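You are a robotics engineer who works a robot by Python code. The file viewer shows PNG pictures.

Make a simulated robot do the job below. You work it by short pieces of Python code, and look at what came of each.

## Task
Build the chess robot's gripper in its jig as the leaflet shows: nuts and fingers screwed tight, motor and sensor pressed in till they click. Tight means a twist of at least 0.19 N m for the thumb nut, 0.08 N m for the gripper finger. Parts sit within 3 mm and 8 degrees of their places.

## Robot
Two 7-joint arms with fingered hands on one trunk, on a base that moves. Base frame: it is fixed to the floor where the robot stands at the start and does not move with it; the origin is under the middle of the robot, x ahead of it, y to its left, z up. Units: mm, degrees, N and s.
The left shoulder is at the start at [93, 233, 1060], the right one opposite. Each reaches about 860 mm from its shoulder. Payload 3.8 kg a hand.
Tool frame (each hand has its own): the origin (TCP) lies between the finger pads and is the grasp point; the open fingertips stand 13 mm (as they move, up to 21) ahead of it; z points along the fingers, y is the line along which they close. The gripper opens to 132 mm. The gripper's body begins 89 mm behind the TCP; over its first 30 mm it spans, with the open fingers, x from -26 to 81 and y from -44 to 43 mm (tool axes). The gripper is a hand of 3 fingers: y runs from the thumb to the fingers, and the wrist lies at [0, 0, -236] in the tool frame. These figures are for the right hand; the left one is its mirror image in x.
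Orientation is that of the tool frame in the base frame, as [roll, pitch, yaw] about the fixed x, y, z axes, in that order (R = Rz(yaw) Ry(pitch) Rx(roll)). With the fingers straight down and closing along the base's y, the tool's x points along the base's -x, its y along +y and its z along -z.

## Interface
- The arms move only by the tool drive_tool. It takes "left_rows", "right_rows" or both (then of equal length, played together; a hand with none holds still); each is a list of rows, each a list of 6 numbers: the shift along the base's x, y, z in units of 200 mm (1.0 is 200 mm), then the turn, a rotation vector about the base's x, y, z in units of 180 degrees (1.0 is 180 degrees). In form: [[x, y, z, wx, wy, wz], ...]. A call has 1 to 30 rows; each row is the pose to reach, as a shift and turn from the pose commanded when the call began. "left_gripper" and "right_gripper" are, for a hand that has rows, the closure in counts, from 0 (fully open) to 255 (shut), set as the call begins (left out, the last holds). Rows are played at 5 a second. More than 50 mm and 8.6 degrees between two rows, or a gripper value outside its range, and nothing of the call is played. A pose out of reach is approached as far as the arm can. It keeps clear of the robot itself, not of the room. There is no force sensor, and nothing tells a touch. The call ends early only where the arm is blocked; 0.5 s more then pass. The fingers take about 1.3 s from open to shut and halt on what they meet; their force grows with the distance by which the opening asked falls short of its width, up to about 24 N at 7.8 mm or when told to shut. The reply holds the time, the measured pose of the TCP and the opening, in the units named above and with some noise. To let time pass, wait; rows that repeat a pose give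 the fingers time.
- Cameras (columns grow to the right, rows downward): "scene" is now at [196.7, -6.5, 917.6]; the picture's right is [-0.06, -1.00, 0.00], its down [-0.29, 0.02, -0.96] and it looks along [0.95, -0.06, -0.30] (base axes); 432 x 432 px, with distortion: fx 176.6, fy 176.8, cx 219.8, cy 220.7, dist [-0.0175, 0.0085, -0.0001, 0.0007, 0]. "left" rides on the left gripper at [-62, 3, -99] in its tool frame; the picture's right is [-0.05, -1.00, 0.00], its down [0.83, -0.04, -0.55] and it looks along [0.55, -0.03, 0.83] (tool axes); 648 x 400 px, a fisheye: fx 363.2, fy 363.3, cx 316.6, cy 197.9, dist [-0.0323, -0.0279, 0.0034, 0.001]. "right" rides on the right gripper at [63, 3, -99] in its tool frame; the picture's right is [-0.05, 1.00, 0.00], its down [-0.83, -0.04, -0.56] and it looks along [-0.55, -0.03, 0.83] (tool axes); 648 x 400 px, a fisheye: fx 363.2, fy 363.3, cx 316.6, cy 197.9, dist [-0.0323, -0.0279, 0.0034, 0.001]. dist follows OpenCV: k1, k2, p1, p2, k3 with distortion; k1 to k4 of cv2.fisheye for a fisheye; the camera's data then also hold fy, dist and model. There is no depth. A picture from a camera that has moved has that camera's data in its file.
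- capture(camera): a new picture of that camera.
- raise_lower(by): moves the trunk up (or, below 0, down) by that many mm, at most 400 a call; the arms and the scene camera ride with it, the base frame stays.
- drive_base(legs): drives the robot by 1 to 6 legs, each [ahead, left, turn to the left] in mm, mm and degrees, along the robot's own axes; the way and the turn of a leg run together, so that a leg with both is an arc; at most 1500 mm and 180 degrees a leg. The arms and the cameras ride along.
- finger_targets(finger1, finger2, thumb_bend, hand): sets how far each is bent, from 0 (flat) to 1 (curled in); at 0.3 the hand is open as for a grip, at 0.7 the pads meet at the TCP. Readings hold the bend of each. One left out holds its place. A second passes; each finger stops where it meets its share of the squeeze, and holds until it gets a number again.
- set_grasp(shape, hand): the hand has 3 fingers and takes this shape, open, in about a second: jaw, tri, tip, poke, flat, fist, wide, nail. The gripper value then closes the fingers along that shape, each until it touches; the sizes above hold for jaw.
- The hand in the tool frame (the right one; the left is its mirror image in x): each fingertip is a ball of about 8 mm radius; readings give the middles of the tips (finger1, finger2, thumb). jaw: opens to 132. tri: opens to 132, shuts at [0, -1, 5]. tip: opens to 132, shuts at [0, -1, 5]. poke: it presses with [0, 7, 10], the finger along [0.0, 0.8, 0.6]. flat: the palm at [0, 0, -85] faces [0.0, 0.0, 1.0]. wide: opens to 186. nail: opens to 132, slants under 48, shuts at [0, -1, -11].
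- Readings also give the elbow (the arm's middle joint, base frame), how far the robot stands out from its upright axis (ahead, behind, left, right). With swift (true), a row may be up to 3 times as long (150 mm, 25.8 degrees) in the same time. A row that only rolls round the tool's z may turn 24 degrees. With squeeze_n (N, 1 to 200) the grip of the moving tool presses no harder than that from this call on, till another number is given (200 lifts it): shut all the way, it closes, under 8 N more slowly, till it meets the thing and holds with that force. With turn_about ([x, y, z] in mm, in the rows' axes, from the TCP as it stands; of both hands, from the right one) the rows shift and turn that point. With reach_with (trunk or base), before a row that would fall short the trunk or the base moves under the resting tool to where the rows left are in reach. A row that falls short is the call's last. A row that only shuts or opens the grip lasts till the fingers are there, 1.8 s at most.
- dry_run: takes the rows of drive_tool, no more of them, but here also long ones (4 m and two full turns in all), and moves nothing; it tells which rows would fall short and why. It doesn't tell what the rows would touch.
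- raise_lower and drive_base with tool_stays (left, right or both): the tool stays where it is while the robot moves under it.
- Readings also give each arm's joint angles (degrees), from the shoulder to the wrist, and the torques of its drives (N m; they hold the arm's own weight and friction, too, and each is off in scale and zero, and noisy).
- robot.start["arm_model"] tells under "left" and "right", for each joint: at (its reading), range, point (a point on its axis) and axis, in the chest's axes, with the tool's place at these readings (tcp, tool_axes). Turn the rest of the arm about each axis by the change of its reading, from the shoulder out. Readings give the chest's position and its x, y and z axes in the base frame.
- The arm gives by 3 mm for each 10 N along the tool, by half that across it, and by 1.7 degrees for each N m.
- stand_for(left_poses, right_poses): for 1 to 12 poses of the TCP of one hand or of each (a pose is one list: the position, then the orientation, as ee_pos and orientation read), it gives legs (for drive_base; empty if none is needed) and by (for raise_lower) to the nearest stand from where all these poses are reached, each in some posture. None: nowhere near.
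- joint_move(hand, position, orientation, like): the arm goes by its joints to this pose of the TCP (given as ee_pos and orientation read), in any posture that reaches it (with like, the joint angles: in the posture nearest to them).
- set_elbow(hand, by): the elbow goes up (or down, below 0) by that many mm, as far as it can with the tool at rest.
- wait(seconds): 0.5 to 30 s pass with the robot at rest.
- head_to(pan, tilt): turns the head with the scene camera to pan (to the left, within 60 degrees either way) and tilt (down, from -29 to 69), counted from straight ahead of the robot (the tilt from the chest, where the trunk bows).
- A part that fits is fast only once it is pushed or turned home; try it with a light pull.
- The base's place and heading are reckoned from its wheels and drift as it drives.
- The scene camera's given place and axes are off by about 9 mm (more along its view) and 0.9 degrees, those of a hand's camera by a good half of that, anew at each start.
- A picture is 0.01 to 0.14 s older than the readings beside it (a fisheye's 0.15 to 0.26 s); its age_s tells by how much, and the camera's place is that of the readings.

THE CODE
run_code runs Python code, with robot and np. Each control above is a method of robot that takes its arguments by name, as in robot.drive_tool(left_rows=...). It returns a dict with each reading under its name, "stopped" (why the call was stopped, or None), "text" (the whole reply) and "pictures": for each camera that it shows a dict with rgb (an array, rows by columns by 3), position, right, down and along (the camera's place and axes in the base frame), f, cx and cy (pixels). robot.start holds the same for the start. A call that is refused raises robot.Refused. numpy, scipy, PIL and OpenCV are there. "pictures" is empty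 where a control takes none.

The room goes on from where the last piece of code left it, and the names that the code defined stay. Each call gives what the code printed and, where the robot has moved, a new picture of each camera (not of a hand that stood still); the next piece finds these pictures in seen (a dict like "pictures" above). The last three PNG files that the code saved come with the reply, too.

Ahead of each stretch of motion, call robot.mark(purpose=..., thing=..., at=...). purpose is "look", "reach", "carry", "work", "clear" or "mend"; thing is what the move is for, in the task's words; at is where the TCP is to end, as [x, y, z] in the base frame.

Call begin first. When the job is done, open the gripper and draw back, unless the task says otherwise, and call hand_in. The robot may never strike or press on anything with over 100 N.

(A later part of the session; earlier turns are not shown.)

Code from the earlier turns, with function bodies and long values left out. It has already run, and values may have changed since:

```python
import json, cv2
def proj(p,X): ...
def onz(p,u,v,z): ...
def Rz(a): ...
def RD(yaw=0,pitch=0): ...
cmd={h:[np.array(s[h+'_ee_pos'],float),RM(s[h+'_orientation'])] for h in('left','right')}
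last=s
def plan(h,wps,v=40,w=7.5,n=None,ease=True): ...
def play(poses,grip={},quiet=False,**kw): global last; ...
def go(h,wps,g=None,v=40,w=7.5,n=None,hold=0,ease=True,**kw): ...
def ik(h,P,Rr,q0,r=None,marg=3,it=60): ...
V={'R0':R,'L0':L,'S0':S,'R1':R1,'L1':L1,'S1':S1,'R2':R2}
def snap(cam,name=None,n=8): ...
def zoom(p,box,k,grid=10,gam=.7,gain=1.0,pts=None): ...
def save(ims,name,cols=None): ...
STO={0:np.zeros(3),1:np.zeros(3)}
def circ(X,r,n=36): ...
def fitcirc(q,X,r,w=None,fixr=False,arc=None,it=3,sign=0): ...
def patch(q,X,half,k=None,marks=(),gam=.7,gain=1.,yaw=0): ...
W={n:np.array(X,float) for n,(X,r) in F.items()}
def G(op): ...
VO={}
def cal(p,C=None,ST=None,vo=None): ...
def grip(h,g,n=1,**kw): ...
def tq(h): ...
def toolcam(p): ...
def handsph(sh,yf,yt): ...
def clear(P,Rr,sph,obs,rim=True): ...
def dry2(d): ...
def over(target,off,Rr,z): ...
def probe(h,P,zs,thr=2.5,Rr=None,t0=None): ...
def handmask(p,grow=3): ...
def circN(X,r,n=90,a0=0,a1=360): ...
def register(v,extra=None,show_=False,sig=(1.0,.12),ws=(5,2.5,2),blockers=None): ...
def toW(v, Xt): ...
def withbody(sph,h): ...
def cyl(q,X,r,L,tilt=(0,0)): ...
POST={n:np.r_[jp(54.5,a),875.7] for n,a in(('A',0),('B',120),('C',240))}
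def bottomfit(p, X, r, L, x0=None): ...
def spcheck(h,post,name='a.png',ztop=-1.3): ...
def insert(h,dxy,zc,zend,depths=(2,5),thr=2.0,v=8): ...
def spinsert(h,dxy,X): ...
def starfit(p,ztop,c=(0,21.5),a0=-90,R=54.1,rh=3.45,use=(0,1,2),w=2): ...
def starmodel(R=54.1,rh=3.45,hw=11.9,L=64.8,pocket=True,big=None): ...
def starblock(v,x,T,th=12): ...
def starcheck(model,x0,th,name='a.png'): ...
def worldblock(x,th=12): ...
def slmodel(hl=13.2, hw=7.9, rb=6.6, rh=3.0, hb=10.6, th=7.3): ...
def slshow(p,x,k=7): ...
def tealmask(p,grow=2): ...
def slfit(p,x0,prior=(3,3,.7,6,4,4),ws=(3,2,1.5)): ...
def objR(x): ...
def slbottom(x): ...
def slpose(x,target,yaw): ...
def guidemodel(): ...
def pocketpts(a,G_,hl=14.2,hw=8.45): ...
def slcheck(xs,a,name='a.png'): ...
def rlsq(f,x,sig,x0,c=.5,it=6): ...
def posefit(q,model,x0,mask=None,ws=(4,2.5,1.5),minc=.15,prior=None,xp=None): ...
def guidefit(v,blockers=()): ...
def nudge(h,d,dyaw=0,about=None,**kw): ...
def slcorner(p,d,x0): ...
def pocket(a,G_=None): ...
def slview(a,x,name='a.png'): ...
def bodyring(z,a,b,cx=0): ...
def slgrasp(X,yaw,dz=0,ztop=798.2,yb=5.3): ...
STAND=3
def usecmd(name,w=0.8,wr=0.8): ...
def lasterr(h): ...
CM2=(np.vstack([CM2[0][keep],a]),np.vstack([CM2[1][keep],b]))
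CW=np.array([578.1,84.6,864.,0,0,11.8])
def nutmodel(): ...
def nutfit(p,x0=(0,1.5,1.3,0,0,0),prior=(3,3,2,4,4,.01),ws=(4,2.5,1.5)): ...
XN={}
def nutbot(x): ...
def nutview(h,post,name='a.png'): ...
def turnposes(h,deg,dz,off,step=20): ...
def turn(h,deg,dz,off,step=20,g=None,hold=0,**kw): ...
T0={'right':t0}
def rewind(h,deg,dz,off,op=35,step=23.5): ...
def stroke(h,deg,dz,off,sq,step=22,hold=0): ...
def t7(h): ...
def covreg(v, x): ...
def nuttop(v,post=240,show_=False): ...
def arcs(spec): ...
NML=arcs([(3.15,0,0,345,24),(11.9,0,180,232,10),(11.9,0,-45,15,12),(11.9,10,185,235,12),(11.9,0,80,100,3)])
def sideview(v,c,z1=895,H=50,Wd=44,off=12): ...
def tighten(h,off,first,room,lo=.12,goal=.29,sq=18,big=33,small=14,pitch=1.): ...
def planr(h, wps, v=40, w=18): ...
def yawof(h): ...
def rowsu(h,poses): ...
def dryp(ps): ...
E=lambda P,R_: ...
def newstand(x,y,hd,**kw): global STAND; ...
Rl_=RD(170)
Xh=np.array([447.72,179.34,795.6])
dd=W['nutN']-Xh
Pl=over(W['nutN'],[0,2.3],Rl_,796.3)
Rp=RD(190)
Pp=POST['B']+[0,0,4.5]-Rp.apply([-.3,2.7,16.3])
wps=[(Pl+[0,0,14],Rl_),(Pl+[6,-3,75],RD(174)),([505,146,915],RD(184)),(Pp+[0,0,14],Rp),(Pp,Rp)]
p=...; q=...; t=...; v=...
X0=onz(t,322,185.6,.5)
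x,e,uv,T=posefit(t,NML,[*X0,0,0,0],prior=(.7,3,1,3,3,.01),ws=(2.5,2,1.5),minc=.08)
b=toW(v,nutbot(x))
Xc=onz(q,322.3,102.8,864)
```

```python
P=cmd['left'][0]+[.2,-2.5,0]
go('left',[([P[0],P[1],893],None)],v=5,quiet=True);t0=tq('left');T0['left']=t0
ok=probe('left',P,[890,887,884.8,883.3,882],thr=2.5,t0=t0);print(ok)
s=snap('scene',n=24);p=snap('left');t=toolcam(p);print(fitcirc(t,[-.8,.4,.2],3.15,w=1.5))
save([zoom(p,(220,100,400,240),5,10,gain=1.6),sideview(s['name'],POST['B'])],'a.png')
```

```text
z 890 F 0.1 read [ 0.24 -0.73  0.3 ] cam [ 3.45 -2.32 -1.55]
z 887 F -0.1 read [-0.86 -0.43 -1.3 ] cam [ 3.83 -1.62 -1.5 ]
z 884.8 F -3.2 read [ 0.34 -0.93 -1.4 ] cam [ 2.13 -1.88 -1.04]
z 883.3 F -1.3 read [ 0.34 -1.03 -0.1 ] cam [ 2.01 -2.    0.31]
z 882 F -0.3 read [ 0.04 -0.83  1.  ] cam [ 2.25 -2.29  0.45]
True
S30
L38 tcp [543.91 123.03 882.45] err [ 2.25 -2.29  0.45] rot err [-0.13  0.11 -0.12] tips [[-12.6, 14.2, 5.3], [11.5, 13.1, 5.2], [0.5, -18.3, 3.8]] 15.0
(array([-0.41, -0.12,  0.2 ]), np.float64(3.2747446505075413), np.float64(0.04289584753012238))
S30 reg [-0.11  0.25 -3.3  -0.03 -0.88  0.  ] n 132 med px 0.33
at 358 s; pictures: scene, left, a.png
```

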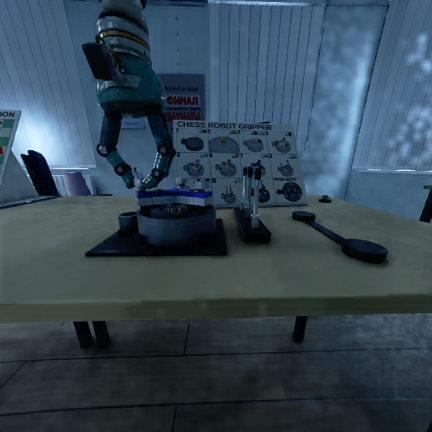

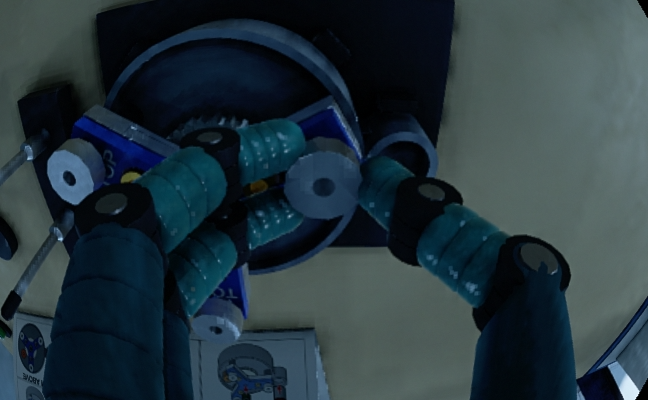

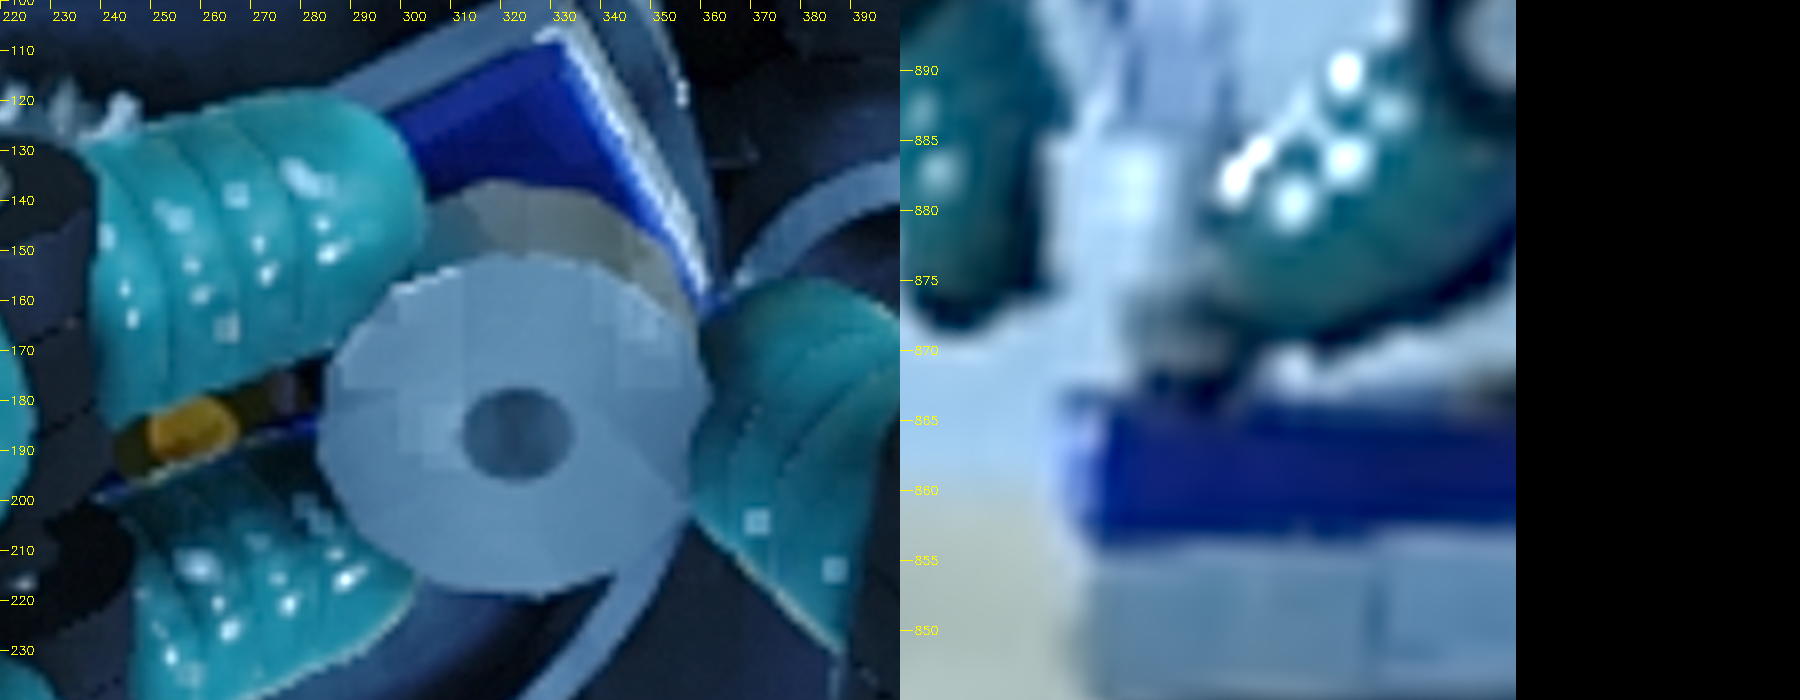

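```python
robot.mark(purpose='work',thing='thumb nut',at=[542.,125.,880.])
off=np.array([-.5,0.1])
turn('left',328,0.4,off,step=22);tot=328
rewind('left',332,-2.6,off,op=34)
for k in range(3):
    stroke('left',332,0.92,off,10);tot+=332
    if t7('left')>.15: break
    rewind('left',332,0,off,op=34)
print(tot,cmd['left'][0])
s=snap('scene',n=24);p=snap('left');t=toolcam(p);print(fitcirc(t,[-.5,.1,.2],3.15,w=2))
save([zoom(p,(220,100,400,240),5,10,gain=1.6),sideview(s['name'],POST['B'])],'a.png')
```

```text
t 361.5 q7 -162.8 tq7 -0.25 Fz -1.3 err [ 0.21 -1.25 -0.2 ] rot -0.30 open 15.3
rewound t 366.2 q7 166.2 tq7 -0.16 open 35.0 [-0.34 -1.06  0.4 ]
t 371.0 q7 -162.8 tq7 -0.2 Fz -0.2 err [ 1.01  0.55 -0.28] rot -0.10 open 13.3
rewound t 375.5 q7 166.2 tq7 -0.25 open 31.7 [ 0.66 -0.46 -0.08]
t 380.0 q7 -162.8 tq7 -0.25 Fz -0.7 err [ 0.61 -0.55 -0.56] rot -0.20 open 13.4
rewound t 384.5 q7 166.5 tq7 -0.23 open 33.8 [ 1.06 -0.36 -2.46]
t 389.0 q7 -163.2 tq7 -0.26 Fz -0.4 err [0.91 0.35 0.96] rot -0.40 open 14.5
rewound t 393.5 q7 166.3 tq7 -0.23 open 33.9 [ 0.86 -0.76  0.16]
1324 [541.64 125.36 881.44]
S31
L39 tcp [543.82 122.22 880.45] err [ 2.18 -3.14 -0.99] rot err [ 0.01  0.15 -0.09] tips [[-11.9, 25.0, 5.1], [12.4, 25.8, 4.5], [-0.5, -27.4, 4.3]] 33.9
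(array([-2.46, -0.07,  0.2 ]), np.float64(3.2323974769706747), np.float64(0.04900716068015193))
S31 reg [ 0.36  1.08 -5.87 -0.02 -1.35  0.  ] n 136 med px 0.26
at 394 s; pictures: scene, left, a.png
```

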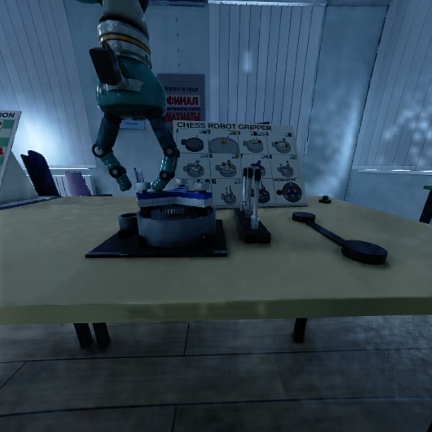

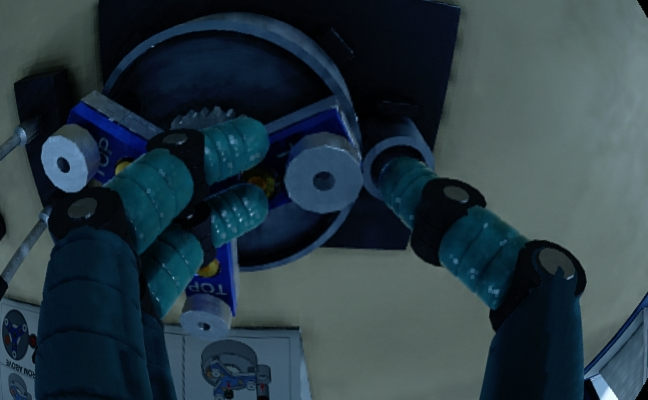

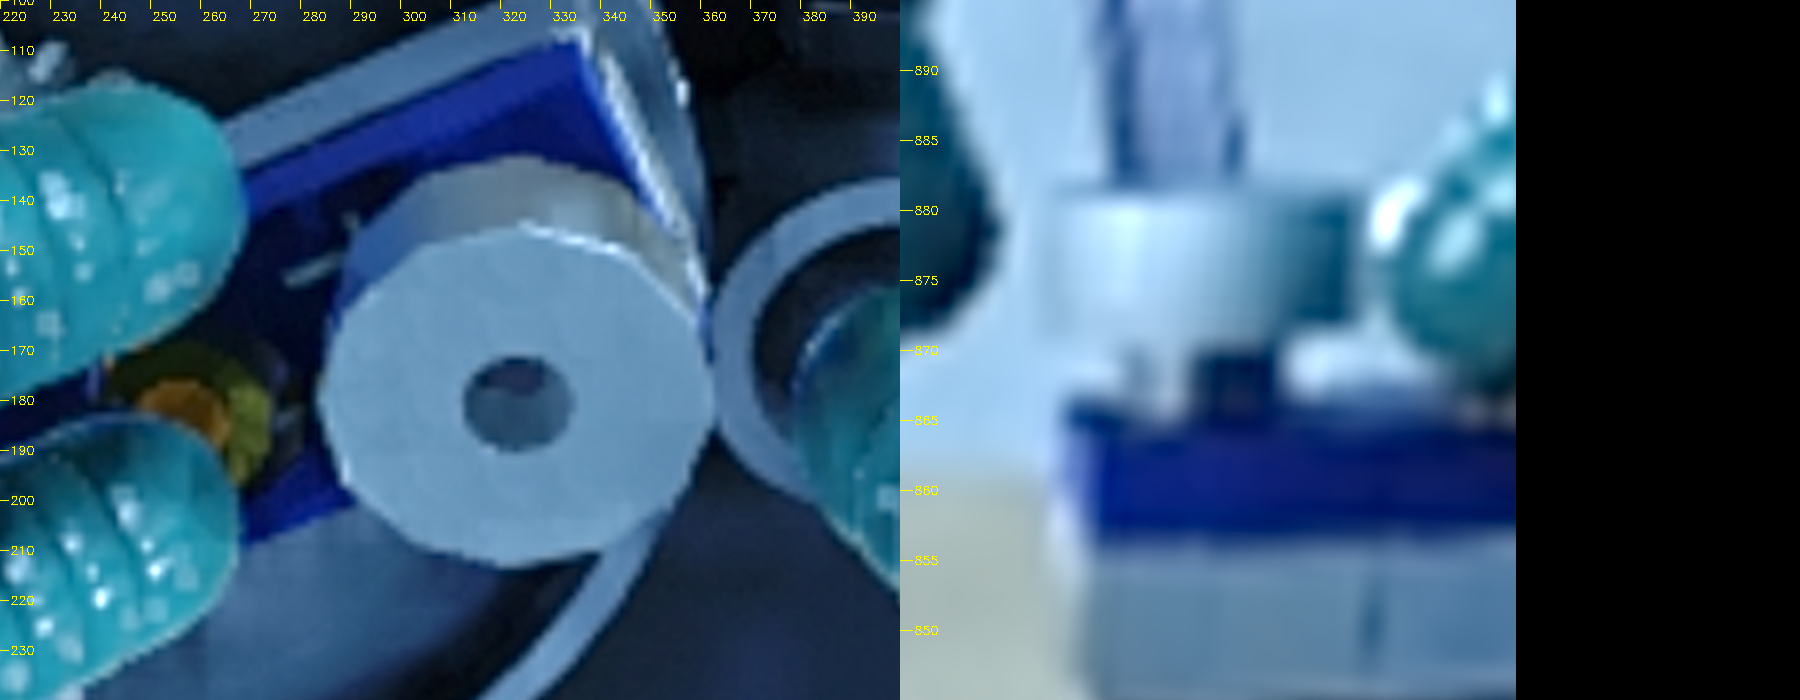

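```python
P0,R0=cmd['left']
play({'left':[(P0+R0.apply([-1.2,-.6,0])+[0,0,-.3],R0)]},{},quiet=True);off=np.array([-.5,.7])
tighten('left',off,200,334,big=28)
```

```text
t 397.3 q7 -31.0 tq7 -0.18 Fz -0.4 err [ 1.75 -1.71 -0.28] rot -0.30 open 13.7
t 398.2 q7 -58.4 tq7 -0.25 Fz -0.3 err [ 1.49 -1.65 -0.31] rot 0.10 open 13.8
t 399.1 q7 -85.6 tq7 -0.45 Fz -0.7 err [ 0.53 -0.47 -1.43] rot 0.50 open 13.3
t 399.6 q7 -94.4 tq7 -0.5 Fz -0.6 err [ 0.51 -0.39 -1.41] rot 0.40 open 13.1
turned 264.4 torque 0.317
at 400 s; pictures: scene, left
```

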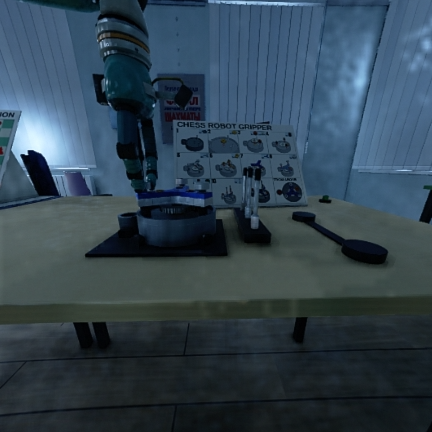

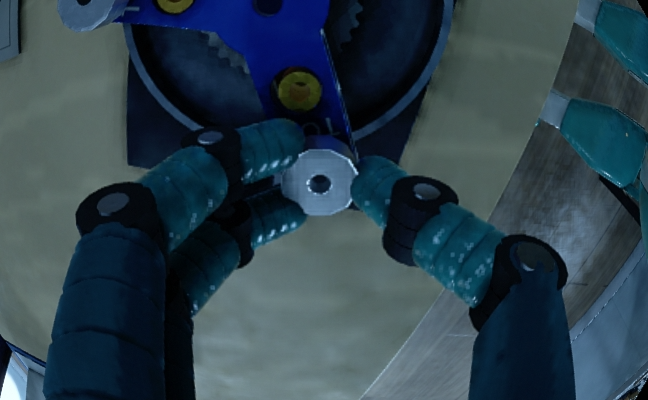

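```python
ims=[]
for v in('R54','R67','R69','R70','L34'):
    q=cal(V[v]);X,r_,e=fitcirc(q,W['cup'],13.3,w=1.5);X2,r2,e2=fitcirc(q,W['cup'],18.5,w=1.5);print(v,X,round(r_,2),X2,round(r2,2),q['position'])
    ims.append(patch(q,X,22,12,gain=3,gam=.6,marks=[circ([X[0],X[1],z],13.3,24) for z in(805,)]))
save(ims,'a.png',3)
s=V['S21'];save(zoom(V['L31'] if 0 else V['L32'],(200,260,380,380),8,10,gain=1.5),'b.png')
```

```text
R54 [558.9 169.4 829.8] 13.27 [558.94 169.43 829.8 ] 18.55 [ 538.77  139.11 1046.71]
R67 [559.66 169.79 829.8 ] 14.08 [559.66 169.43 829.8 ] 17.61 [516.19  92.95 985.57]
R69 [558.68 169.25 829.8 ] 13.61 [559.49 169.36 829.8 ] 17.73 [515.76  94.34 963.28]
R70 [560.67 169.93 829.8 ] 13.98 [558.14 167.98 829.8 ] 18.29 [ 514.54   83.9  1032.72]
L34 [559.07 168.79 829.8 ] 13.7 [559.05 169.31 829.8 ] 18.3 [ 619.56   98.9  1020.63]
at 400 s; pictures: a.png, b.png
```

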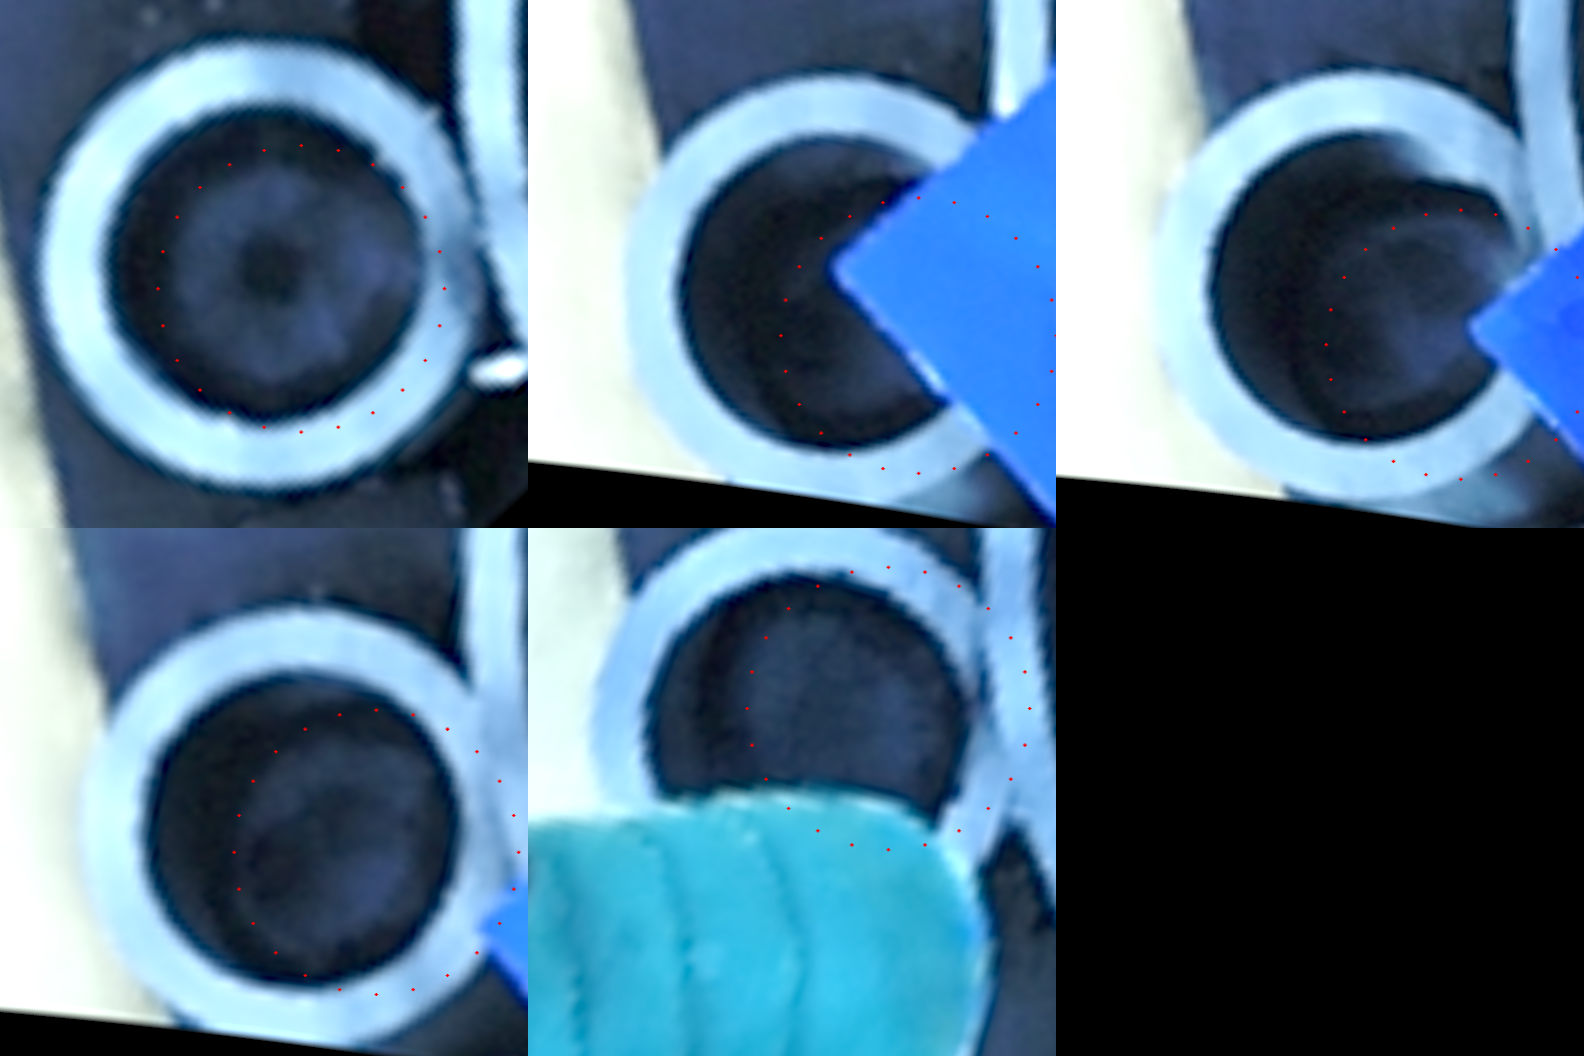

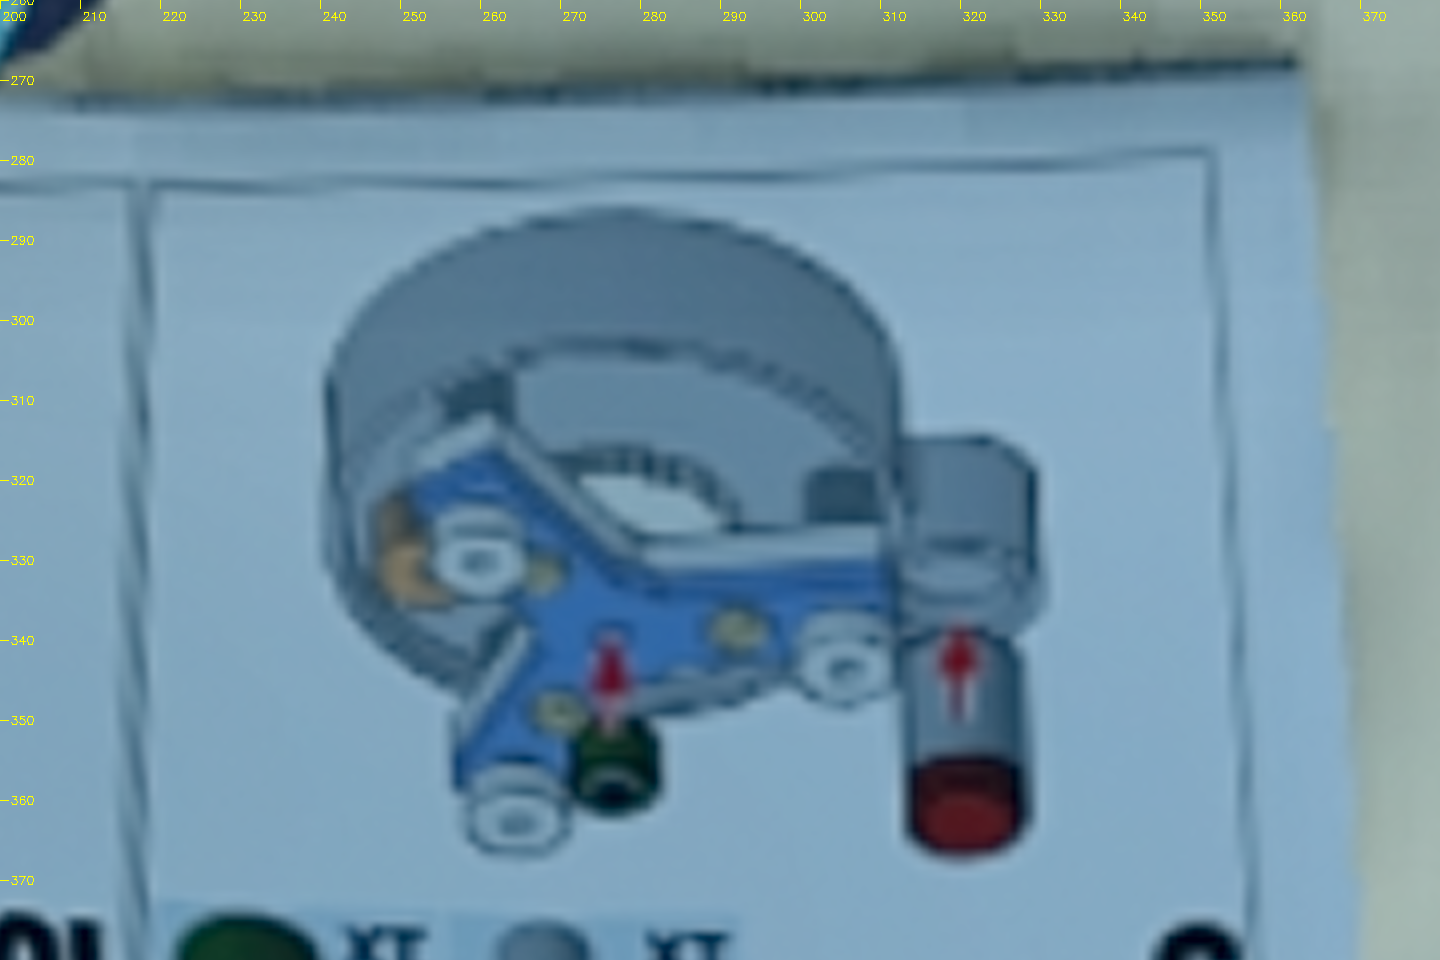

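```python
W['cup']=np.array([559.3,169.4,829.8])
def asmobs(extra={}):
    o={}
    for k,n in enumerate('ABC'):
        o['nut'+n]=(*POST[n][:2],12.3,880.);Z=Rz(CW[5]+120*k)
        for x_ in np.linspace(0,53,7): o[f'arm{n}{x_:.0f}']=(*(CW[:3]+Z.apply([x_,0,0]))[:2],12,864.)
        for y_ in np.linspace(-10,10,5): o[f'end{n}{y_:.0f}']=(*(CW[:3]+Z.apply([63,y_,0]))[:2],2.5,864.)
        o['boss'+n]=(*(CW[:3]+Z.apply([29.8,0,0]))[:2],6.6,865.2)
    o.update(extra);return o
ob=asmobs()
for yw in range(-120,-29,10):
    Rm=RD(yw);print(yw,[clear(over(W['cup'],[0,1.5],Rm,z),Rm,withbody(handsph('tri',yf,yt),'right'),ob) for z in(862,855) for yf,yt in((16,19),(23,25))])
for yw in range(90,141,10):
    Rm=RD(yw);print(yw,[clear(over(W['cup'],[0,1.5],Rm,z),Rm,withbody(handsph('tri',yf,yt),'right'),ob) for z in(862,855) for yf,yt in((16,19),(23,25))])
```

```text
-120 [(15.6, 'endB-10'), (17.8, 'nutB'), (12.0, 'rim'), (12.0, 'rim')]
-110 [(18.8, 'nutB'), (19.0, 'rim'), (12.0, 'rim'), (12.0, 'rim')]
-100 [(19.1, 'rim'), (19.0, 'rim'), (12.2, 'rim'), (12.0, 'rim')]
-90 [(19.4, 'rim'), (19.4, 'rim'), (12.5, 'rim'), (12.5, 'rim')]
-80 [(15.8, 'endB-10'), (16.8, 'endB-10'), (13.3, 'rim'), (13.8, 'rim')]
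-70 [(11.6, 'endB-10'), (12.0, 'endB-10'), (11.1, 'endB-10'), (11.9, 'endB-10')]
-60 [(6.5, 'nutB'), (6.3, 'nutB'), (5.9, 'nutB'), (6.0, 'nutB')]
-50 [(0.8, 'nutB'), (-0.2, 'nutB'), (-0.7, 'nutB'), (-1.0, 'nutB')]
-40 [(-4.1, 'nutB'), (-6.0, 'nutB'), (-6.9, 'nutB'), (-8.0, 'nutB')]
-30 [(-7.3, 'nutB'), (-9.4, 'nutB'), (-10.3, 'nutB'), (-12.6, 'nutB')]
90 [(8.4, 'endB-10'), (9.5, 'endB-10'), (8.4, 'endB-10'), (9.5, 'endB-10')]
100 [(4.7, 'endB-10'), (5.5, 'endB-10'), (4.5, 'endB-10'), (5.5, 'endB-10')]
110 [(0.7, 'endB-10'), (0.8, 'endB-10'), (-0.1, 'endB-10'), (0.8, 'endB-10')]
120 [(-4.3, 'nutB'), (-4.9, 'nutB'), (-5.0, 'nutB'), (-4.9, 'nutB')]
130 [(-8.4, 'nutB'), (-10.4, 'nutB'), (-10.1, 'nutB'), (-11.4, 'nutB')]
140 [(-9.5, 'nutB'), (-13.0, 'nutB'), (-12.1, 'nutB'), (-15.2, 'nutB')]
at 400 s; pictures: none, as the robot has not moved
```

```python
robot.mark(purpose='clear',thing='thumb nut',at=[480.,370.,935.])
grip('left',G(44),n=1,quiet=True)
P0=cmd['left'][0];D=112-yawof('left');print(D)
pl=planr('left',[(P0+[0,0,26],0),([530,170,930],.2*D),([480,370,935],D)],v=35)
Rm=RD(-90);Pm=over(W['motor'],[0,1.5],Rm,828.6)
pr=plan('right',[([520,-315,885],RD(-75)),(Pm+[0,0,32],Rm)],v=25)
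N=max(len(pl),len(pr))+2;ps={'left':pl+[pl[-1]]*(N-len(pl)),'right':pr+[pr[-1]]*(N-len(pr))}
if dryp({h:v+[v[-1] if h=='left' else (Pm,Rm)] for h,v in ps.items()}):
    robot.mark(purpose='reach',thing='motor',at=[float(a) for a in Pm])
    play(ps,{},swift=True)
    p=snap('right');usecmd(p['name'],.8,.5);q=cal(p)
    X,r_,e=fitcirc(q,W['motor'],11,w=3);print(X,r_,e)
    save(zoom(q,(240,60,380,230),6,10,gain=1.3,pts=np.vstack([proj(q,circ(X,r_,24)),proj(q,circ([X[0],X[1],781],12.75,24))])),'a.png')
```

```text
182.39999999999998
every row is in reach
t 404.1 stopped None
  left [483.9, 369.7, 936.1] [179.9, -0.1, -67.7] open 43.0 q [120.4, 98.0, -75.7, 109.4, -72.3, 95.5, 49.7] err [ 3.9 -0.3  1.1]
  right [533.4, -324.1, 861.3] [-179.9, -0.1, 90.3] open 44.1 q [74.2, 112.2, -39.4, 134.0, 107.0, -80.6, 60.7] err [ 2.5 -1.   0.7]
R86 tcp [ 532.23 -324.97  860.71] err [ 1.33 -1.87  0.11] rot err [0.08 0.08 0.23] tips [[11.9, 29.8, 5.1], [-11.3, 29.2, 4.5], [0.3, -31.0, 3.7]] 44.1
[ 533.47 -324.43  830.6 ] 12.222108174724232 0.22028929651583204
at 404 s; pictures: scene, right, left, a.png
```

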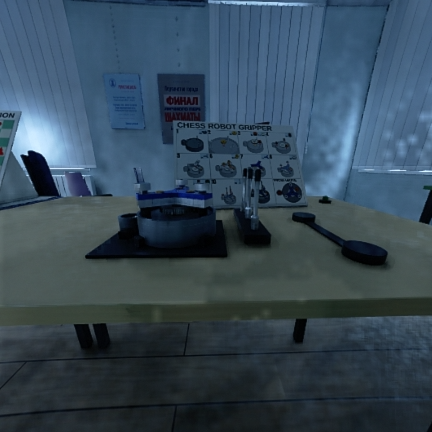

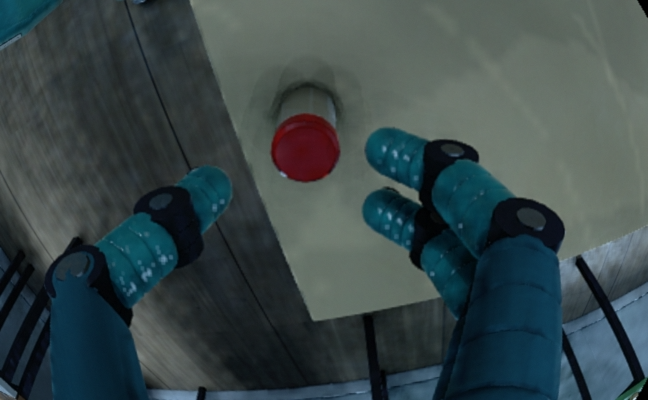

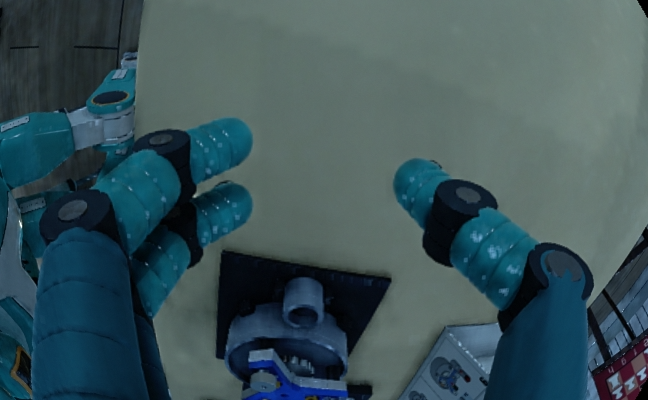

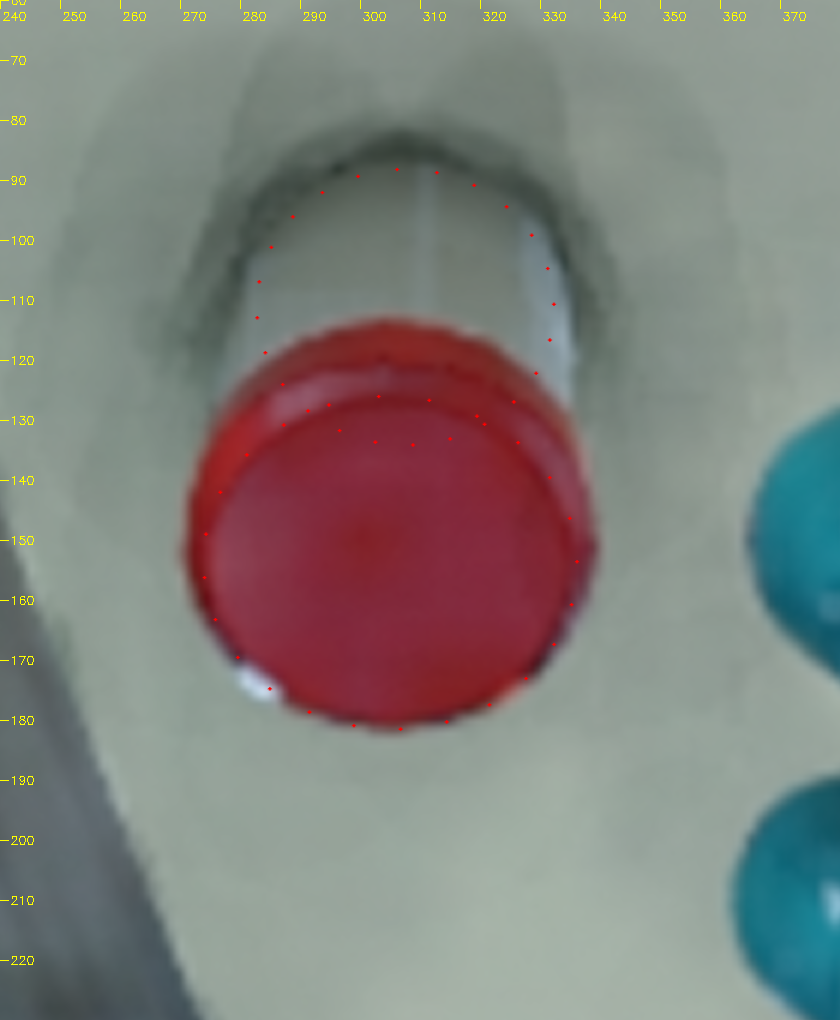

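```python
X,r_,e=fitcirc(q,[533.47,-323.9,830.6],11.5,w=1.,arc=(0,180));print('top',X,r_,e)
X1,r1,e=fitcirc(q,[X[0],X[1],828.6],13.5,w=1.,arc=(-200,20));print('cap',X1,r1,e)
X2,r2,e=fitcirc(q,[X[0],X[1],820.6],13.5,w=1.,arc=(25,155),fixr=True);print('cap low',X2,r2,e)
X3,r3,e=fitcirc(q,[X[0],X[1],781],13.3,w=1.5,arc=(5,175));print('base',X3,r3,e)
save(zoom(q,(260,70,350,190),9,10,gain=1.3,pts=np.vstack([proj(q,circ(X,r_,24)),proj(q,circ(X1,r1,24)),proj(q,circ(X2,r2,24)),proj(q,circ(X3,r3,24))])),'a.png')
```

```text
top [ 533.59 -323.95  830.6 ] 11.831809119893455 0.05922492569237628
cap [ 533.45 -324.12  828.6 ] 13.521023552894704 0.03651402867829834
cap low [ 533.42 -324.41  820.6 ] 13.5 0.04015398925302449
base [ 533.48 -325.27  781.  ] 14.06661451152109 0.10250732970040158
at 404 s; pictures: a.png
```

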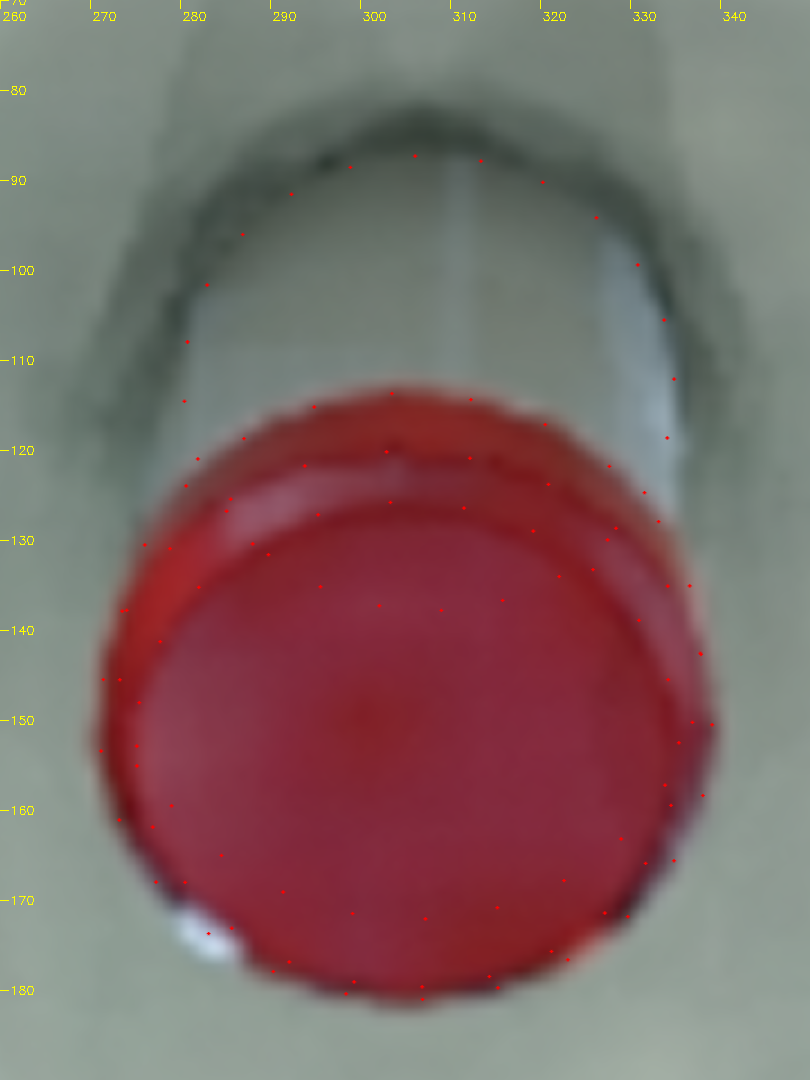

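```python
W['motor']=np.array([533.45,-324.25,830.6]);Pm=over(W['motor'],[0,1.2],Rm,826.)
go('right',[(Pm+[0,0,16],Rm),(Pm,Rm)],v=13,hold=2)
MM=arcs([(13.5,2,70,290,24),(13.5,10,-60,60,14),(11.7,0,-70,70,12),(13.5,49.5,-60,60,16)])
p=snap('right');t=toolcam(p)
x,e,uv,T=posefit(t,MM,[0,1.2,-4.6,0,0,0],prior=(3,3,1,.5,.5,.01),ws=(4,2.5,1.5),minc=.1);print(x,e,len(uv));XM0=x
save(zoom(p,(230,90,380,240),6,10,gain=1.3,pts=proj(t,T(x)[0])),'a.png')
```

```text
t 405.6 stopped None
  right [534.8, -325.7, 826.5] [-179.9, -0.1, 90.3] open 44.1 q [70.4, 110.4, -42.2, 134.7, 101.3, -76.4, 61.8] err [ 2.55 -1.45  0.5 ]
R87 tcp [ 533.31 -325.36  826.4 ] err [ 1.06 -1.11  0.4 ] rot err [0.09 0.06 0.37] tips [[11.9, 29.8, 5.1], [-11.3, 29.2, 4.5], [0.3, -31.0, 3.7]] 44.1
[ 0.29  1.45 -4.75 -0.31 -0.02  0.  ] 0.22396861197340473 66
at 406 s; pictures: scene, right, a.png
```

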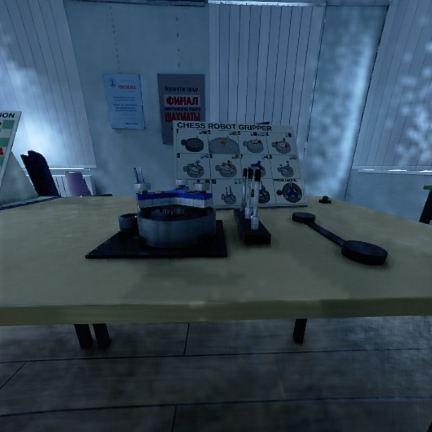

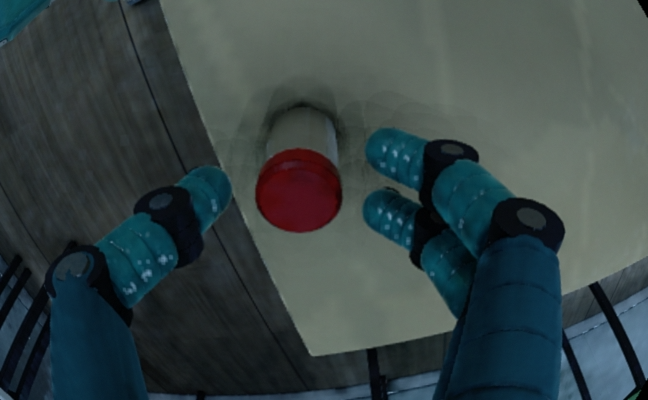

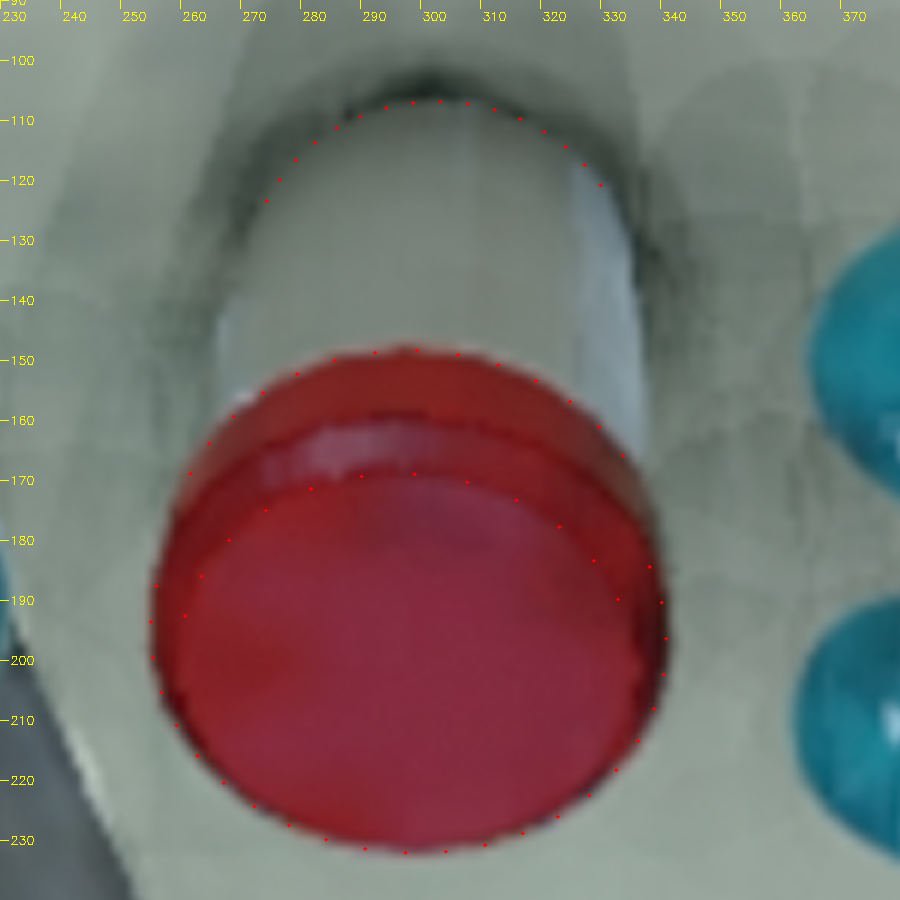

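```python
grip('right',255,n=2,squeeze_n=14,quiet=True)
def motbot(x): return x[:3]+objR(x).apply([0,0,49.8])
Pp=over(W['cup'],[.4,1.2],Rm,829.8+5+45)
wps=[(Pm+[0,0,16],Rm),(Pm+[0,15,85],Rm),([532,-150,948],Rm),([545,90,950],Rm),(Pp+[-1,-6,45],Rm),(Pp,Rm)]
if dry2({'right':wps}):
    robot.mark(purpose='carry',thing='motor',at=[float(a) for a in Pp+[0,0,-20]])
    go('right',wps,v=34,hold=2)
def motview(x0):
    p=snap('right');v=p['name'];usecmd(v,.6,.5);t=toolcam(p)
    x,e,uv,T=posefit(t,MM,x0,mask=tealmask(p,1),prior=(2,3,1,3,3,.01),ws=(4,2.5,1.5),minc=.1);print('in hand',x,e,len(uv))
    blk=np.vstack([toW(v,objR(x).apply(circ([0,0,z],14.5,12))+x[:3]) for z in(0,50)])
    register(v,blockers=[blk]+worldblock(CW,19));q=cal(p)
    b=toW(v,motbot(x));print('bottom',b,'top',toW(v,x[:3]),'d',W['cup']-b)
    save([zoom(p,(230,60,380,240),6,10,gain=1.5,pts=np.vstack([proj(t,T(x)[0]),proj(q,circ(W['cup'],14,24)),proj(q,circ(W['cup'],18.2,24))])),zoom(p,(230,60,380,240),6,10,gain=1.5)],'a.png')
    return v,x,b
v,XM,b=motview(XM0)
```

```text
every row is in reach
t 411.8 stopped None
  right [559.8, 166.5, 880.1] [-179.9, 0.0, 90.3] open 20.2 q [128.9, 17.9, -73.7, 67.6, 96.7, -94.1, 90.3] err [ 1.7 -2.5  0.3]
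R88 tcp [558.71 165.63 878.42] err [ 0.61 -3.37 -1.38] rot err [0.08 0.19 0.3 ] tips [[11.7, 16.8, 5.0], [-12.2, 18.8, 4.8], [0.7, -16.8, 4.2]] 20.2
in hand [-0.04  2.91 -4.55  1.01  0.6   0.  ] 0.20049520980647328 46
R88 reg [ 0.21  0.06  0.48 -0.02 -0.03  0.01] n 25 med px 0.25
bottom [559.63 168.34 834.51] top [560.57 167.8  884.3 ] d [-0.33  1.06 -4.71]
at 412 s; pictures: scene, right, a.png
```

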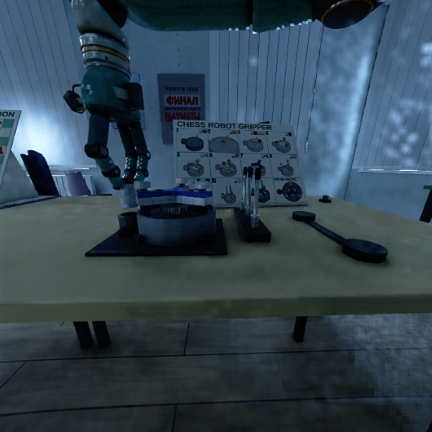

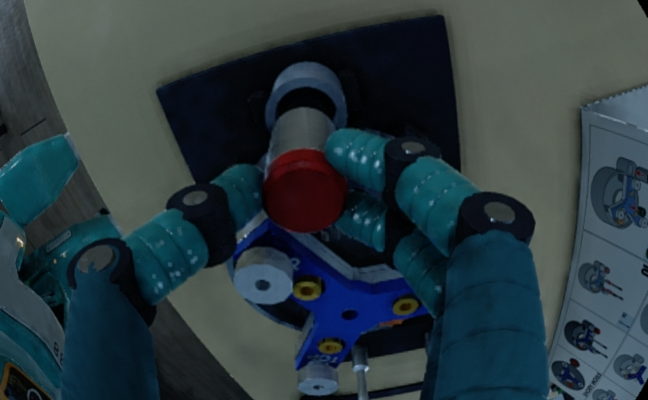

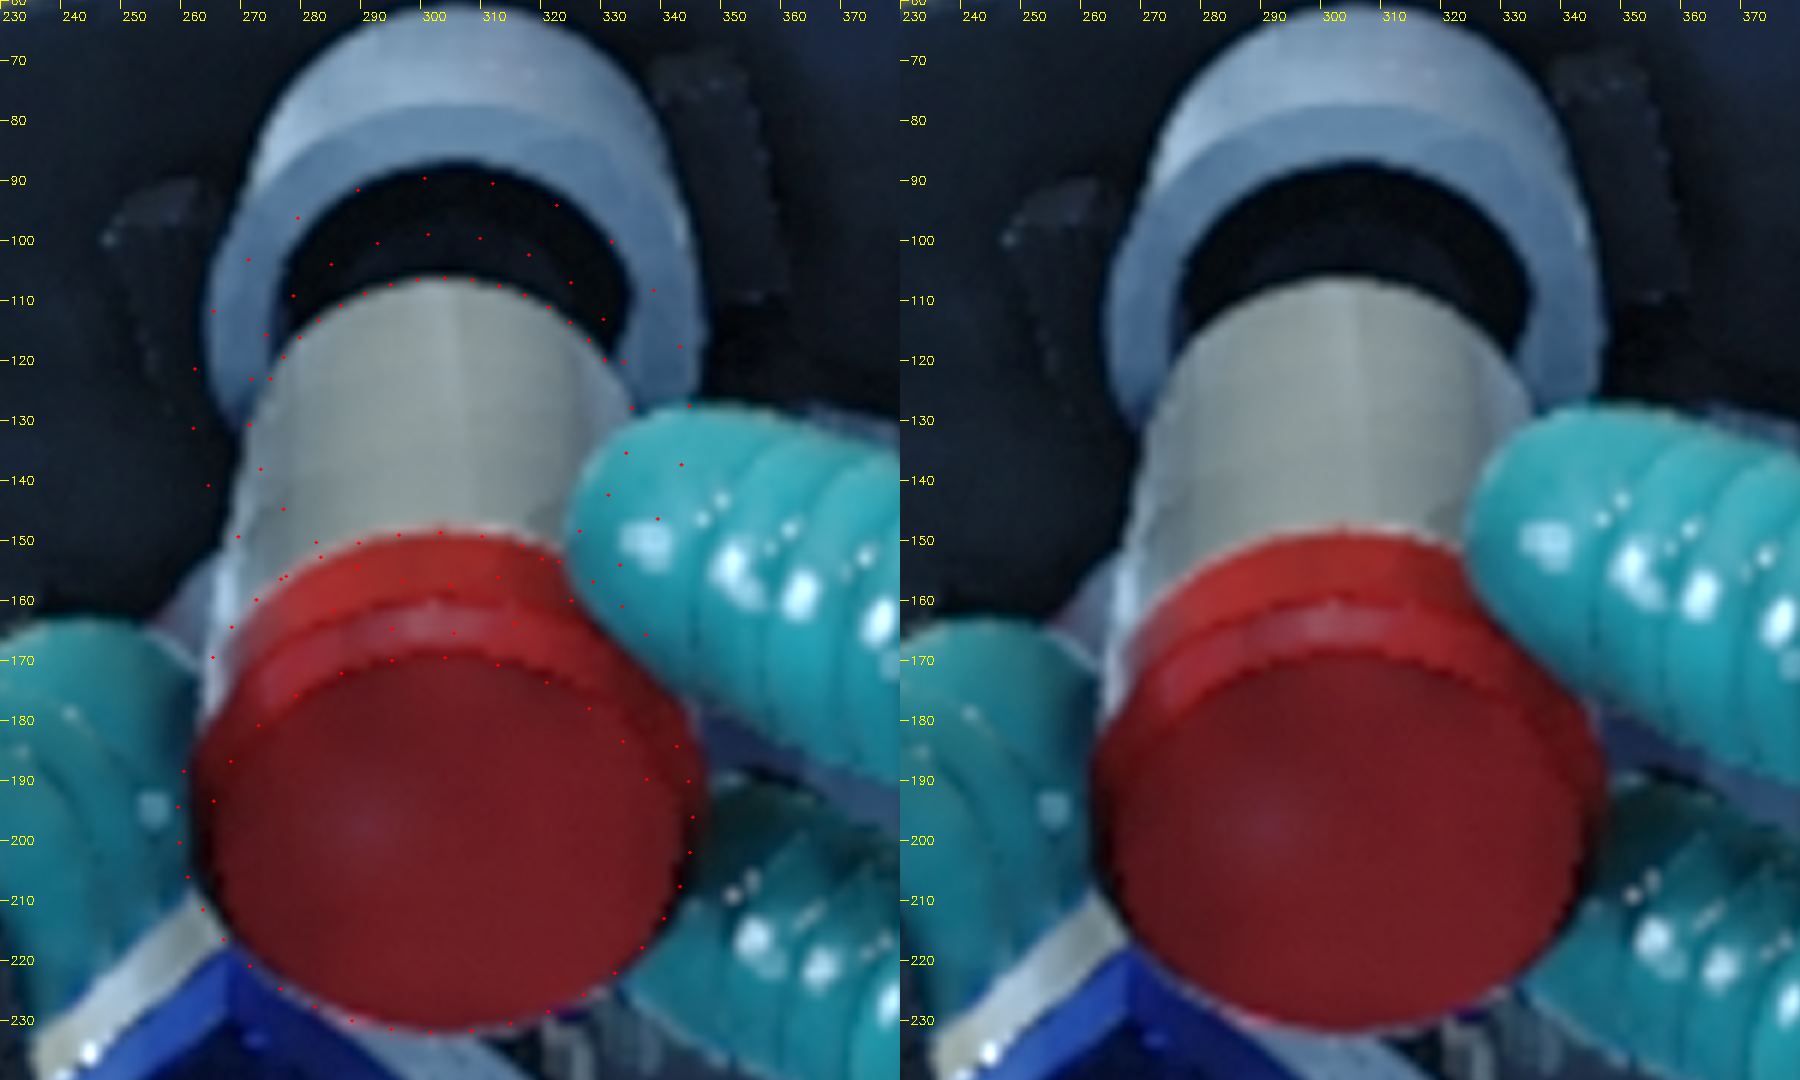

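```python
p=V[v];VO[v]=np.zeros(6);q=cal(p);t=toolcam(p)
X0=onz(q,305.5,115,829.8);Xi,ri,e=fitcirc(q,X0,14,w=2,arc=(-10,190));print(X0,Xi,ri,e)
Xo,ro,e=fitcirc(q,Xi,18.5,w=1.5,arc=(-25,205));print(Xo,ro,e)
x,e,uv,T=posefit(t,MM,XM+[0,.5,0,0,0,0],mask=tealmask(p,1),prior=(2,3,1,3,3,.01),ws=(2.5,1.5,1.5),minc=.1);print('in hand',x,e,len(uv));XM=x
b=toW(v,motbot(x));print(b,Xi-b)
# whole-assembly registration with a better start
VO[v]=np.r_[(W['cup']-Xi)[:2],0,0,0,0];blk=np.vstack([toW(v,objR(x).apply(circ([0,0,z],14.5,12))+x[:3]) for z in(0,50)])
register(v,extra=[circN(W['cup'],14,48)+(0,),circN(W['cup'],18.5,48)+(0,),(Rz(CW[5]).apply(CM2[0])+CW[:3],Rz(CW[5]).apply(CM2[1]),0)],blockers=[blk],sig=(5,.3),ws=(3,2,1.5))
b=toW(v,motbot(x));print(b,W['cup']-b,toW(v,[0,0,0])-cmd['right'][0])
l=snap('left',n=16);s=snap('scene',n=16)
save([zoom(p,(230,60,380,240),5,10,gain=1.5,pts=np.vstack([proj(t,T(x)[0]),proj(q,circ(Xi,ri,24))])),zoom(l,(250,260,360,400),6,10,gain=1.6),sideview(s['name'],W['cup'],z1=875,H=60,Wd=50,off=0)],'a.png')
```

```text
[560.4  176.18 829.8 ] [560.42 175.63 829.8 ] 13.1405009411646 0.05288384305894034
[560.44 175.29 829.8 ] 17.95601241523652 0.10408707018822838
in hand [ 0.03  3.53 -4.3   1.76  0.4   0.  ] 0.2644768272851634 46
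[559.31 168.23 833.77] [ 1.11  7.4  -3.97]
R88 reg [ 4.22 -7.28  5.03  1.18  1.75 -0.56] n 154 med px 0.28
[558.55 164.   837.87] [ 0.75  5.4  -8.07] [-0.09 -6.34  3.57]
L40 tcp [481.84 367.58 935.77] err [ 1.84 -2.42  0.77] rot err [-0.06  0.18 -0.01] tips [[-11.8, 30.4, 5.9], [12.3, 29.6, 4.9], [-0.2, -31.2, 4.4]] 43.0
S32
S32 reg [-0.94 -0.42 -3.44 -0.02 -0.95 -0.  ] n 132 med px 0.27
at 412 s; pictures: none, as the robot has not moved
```

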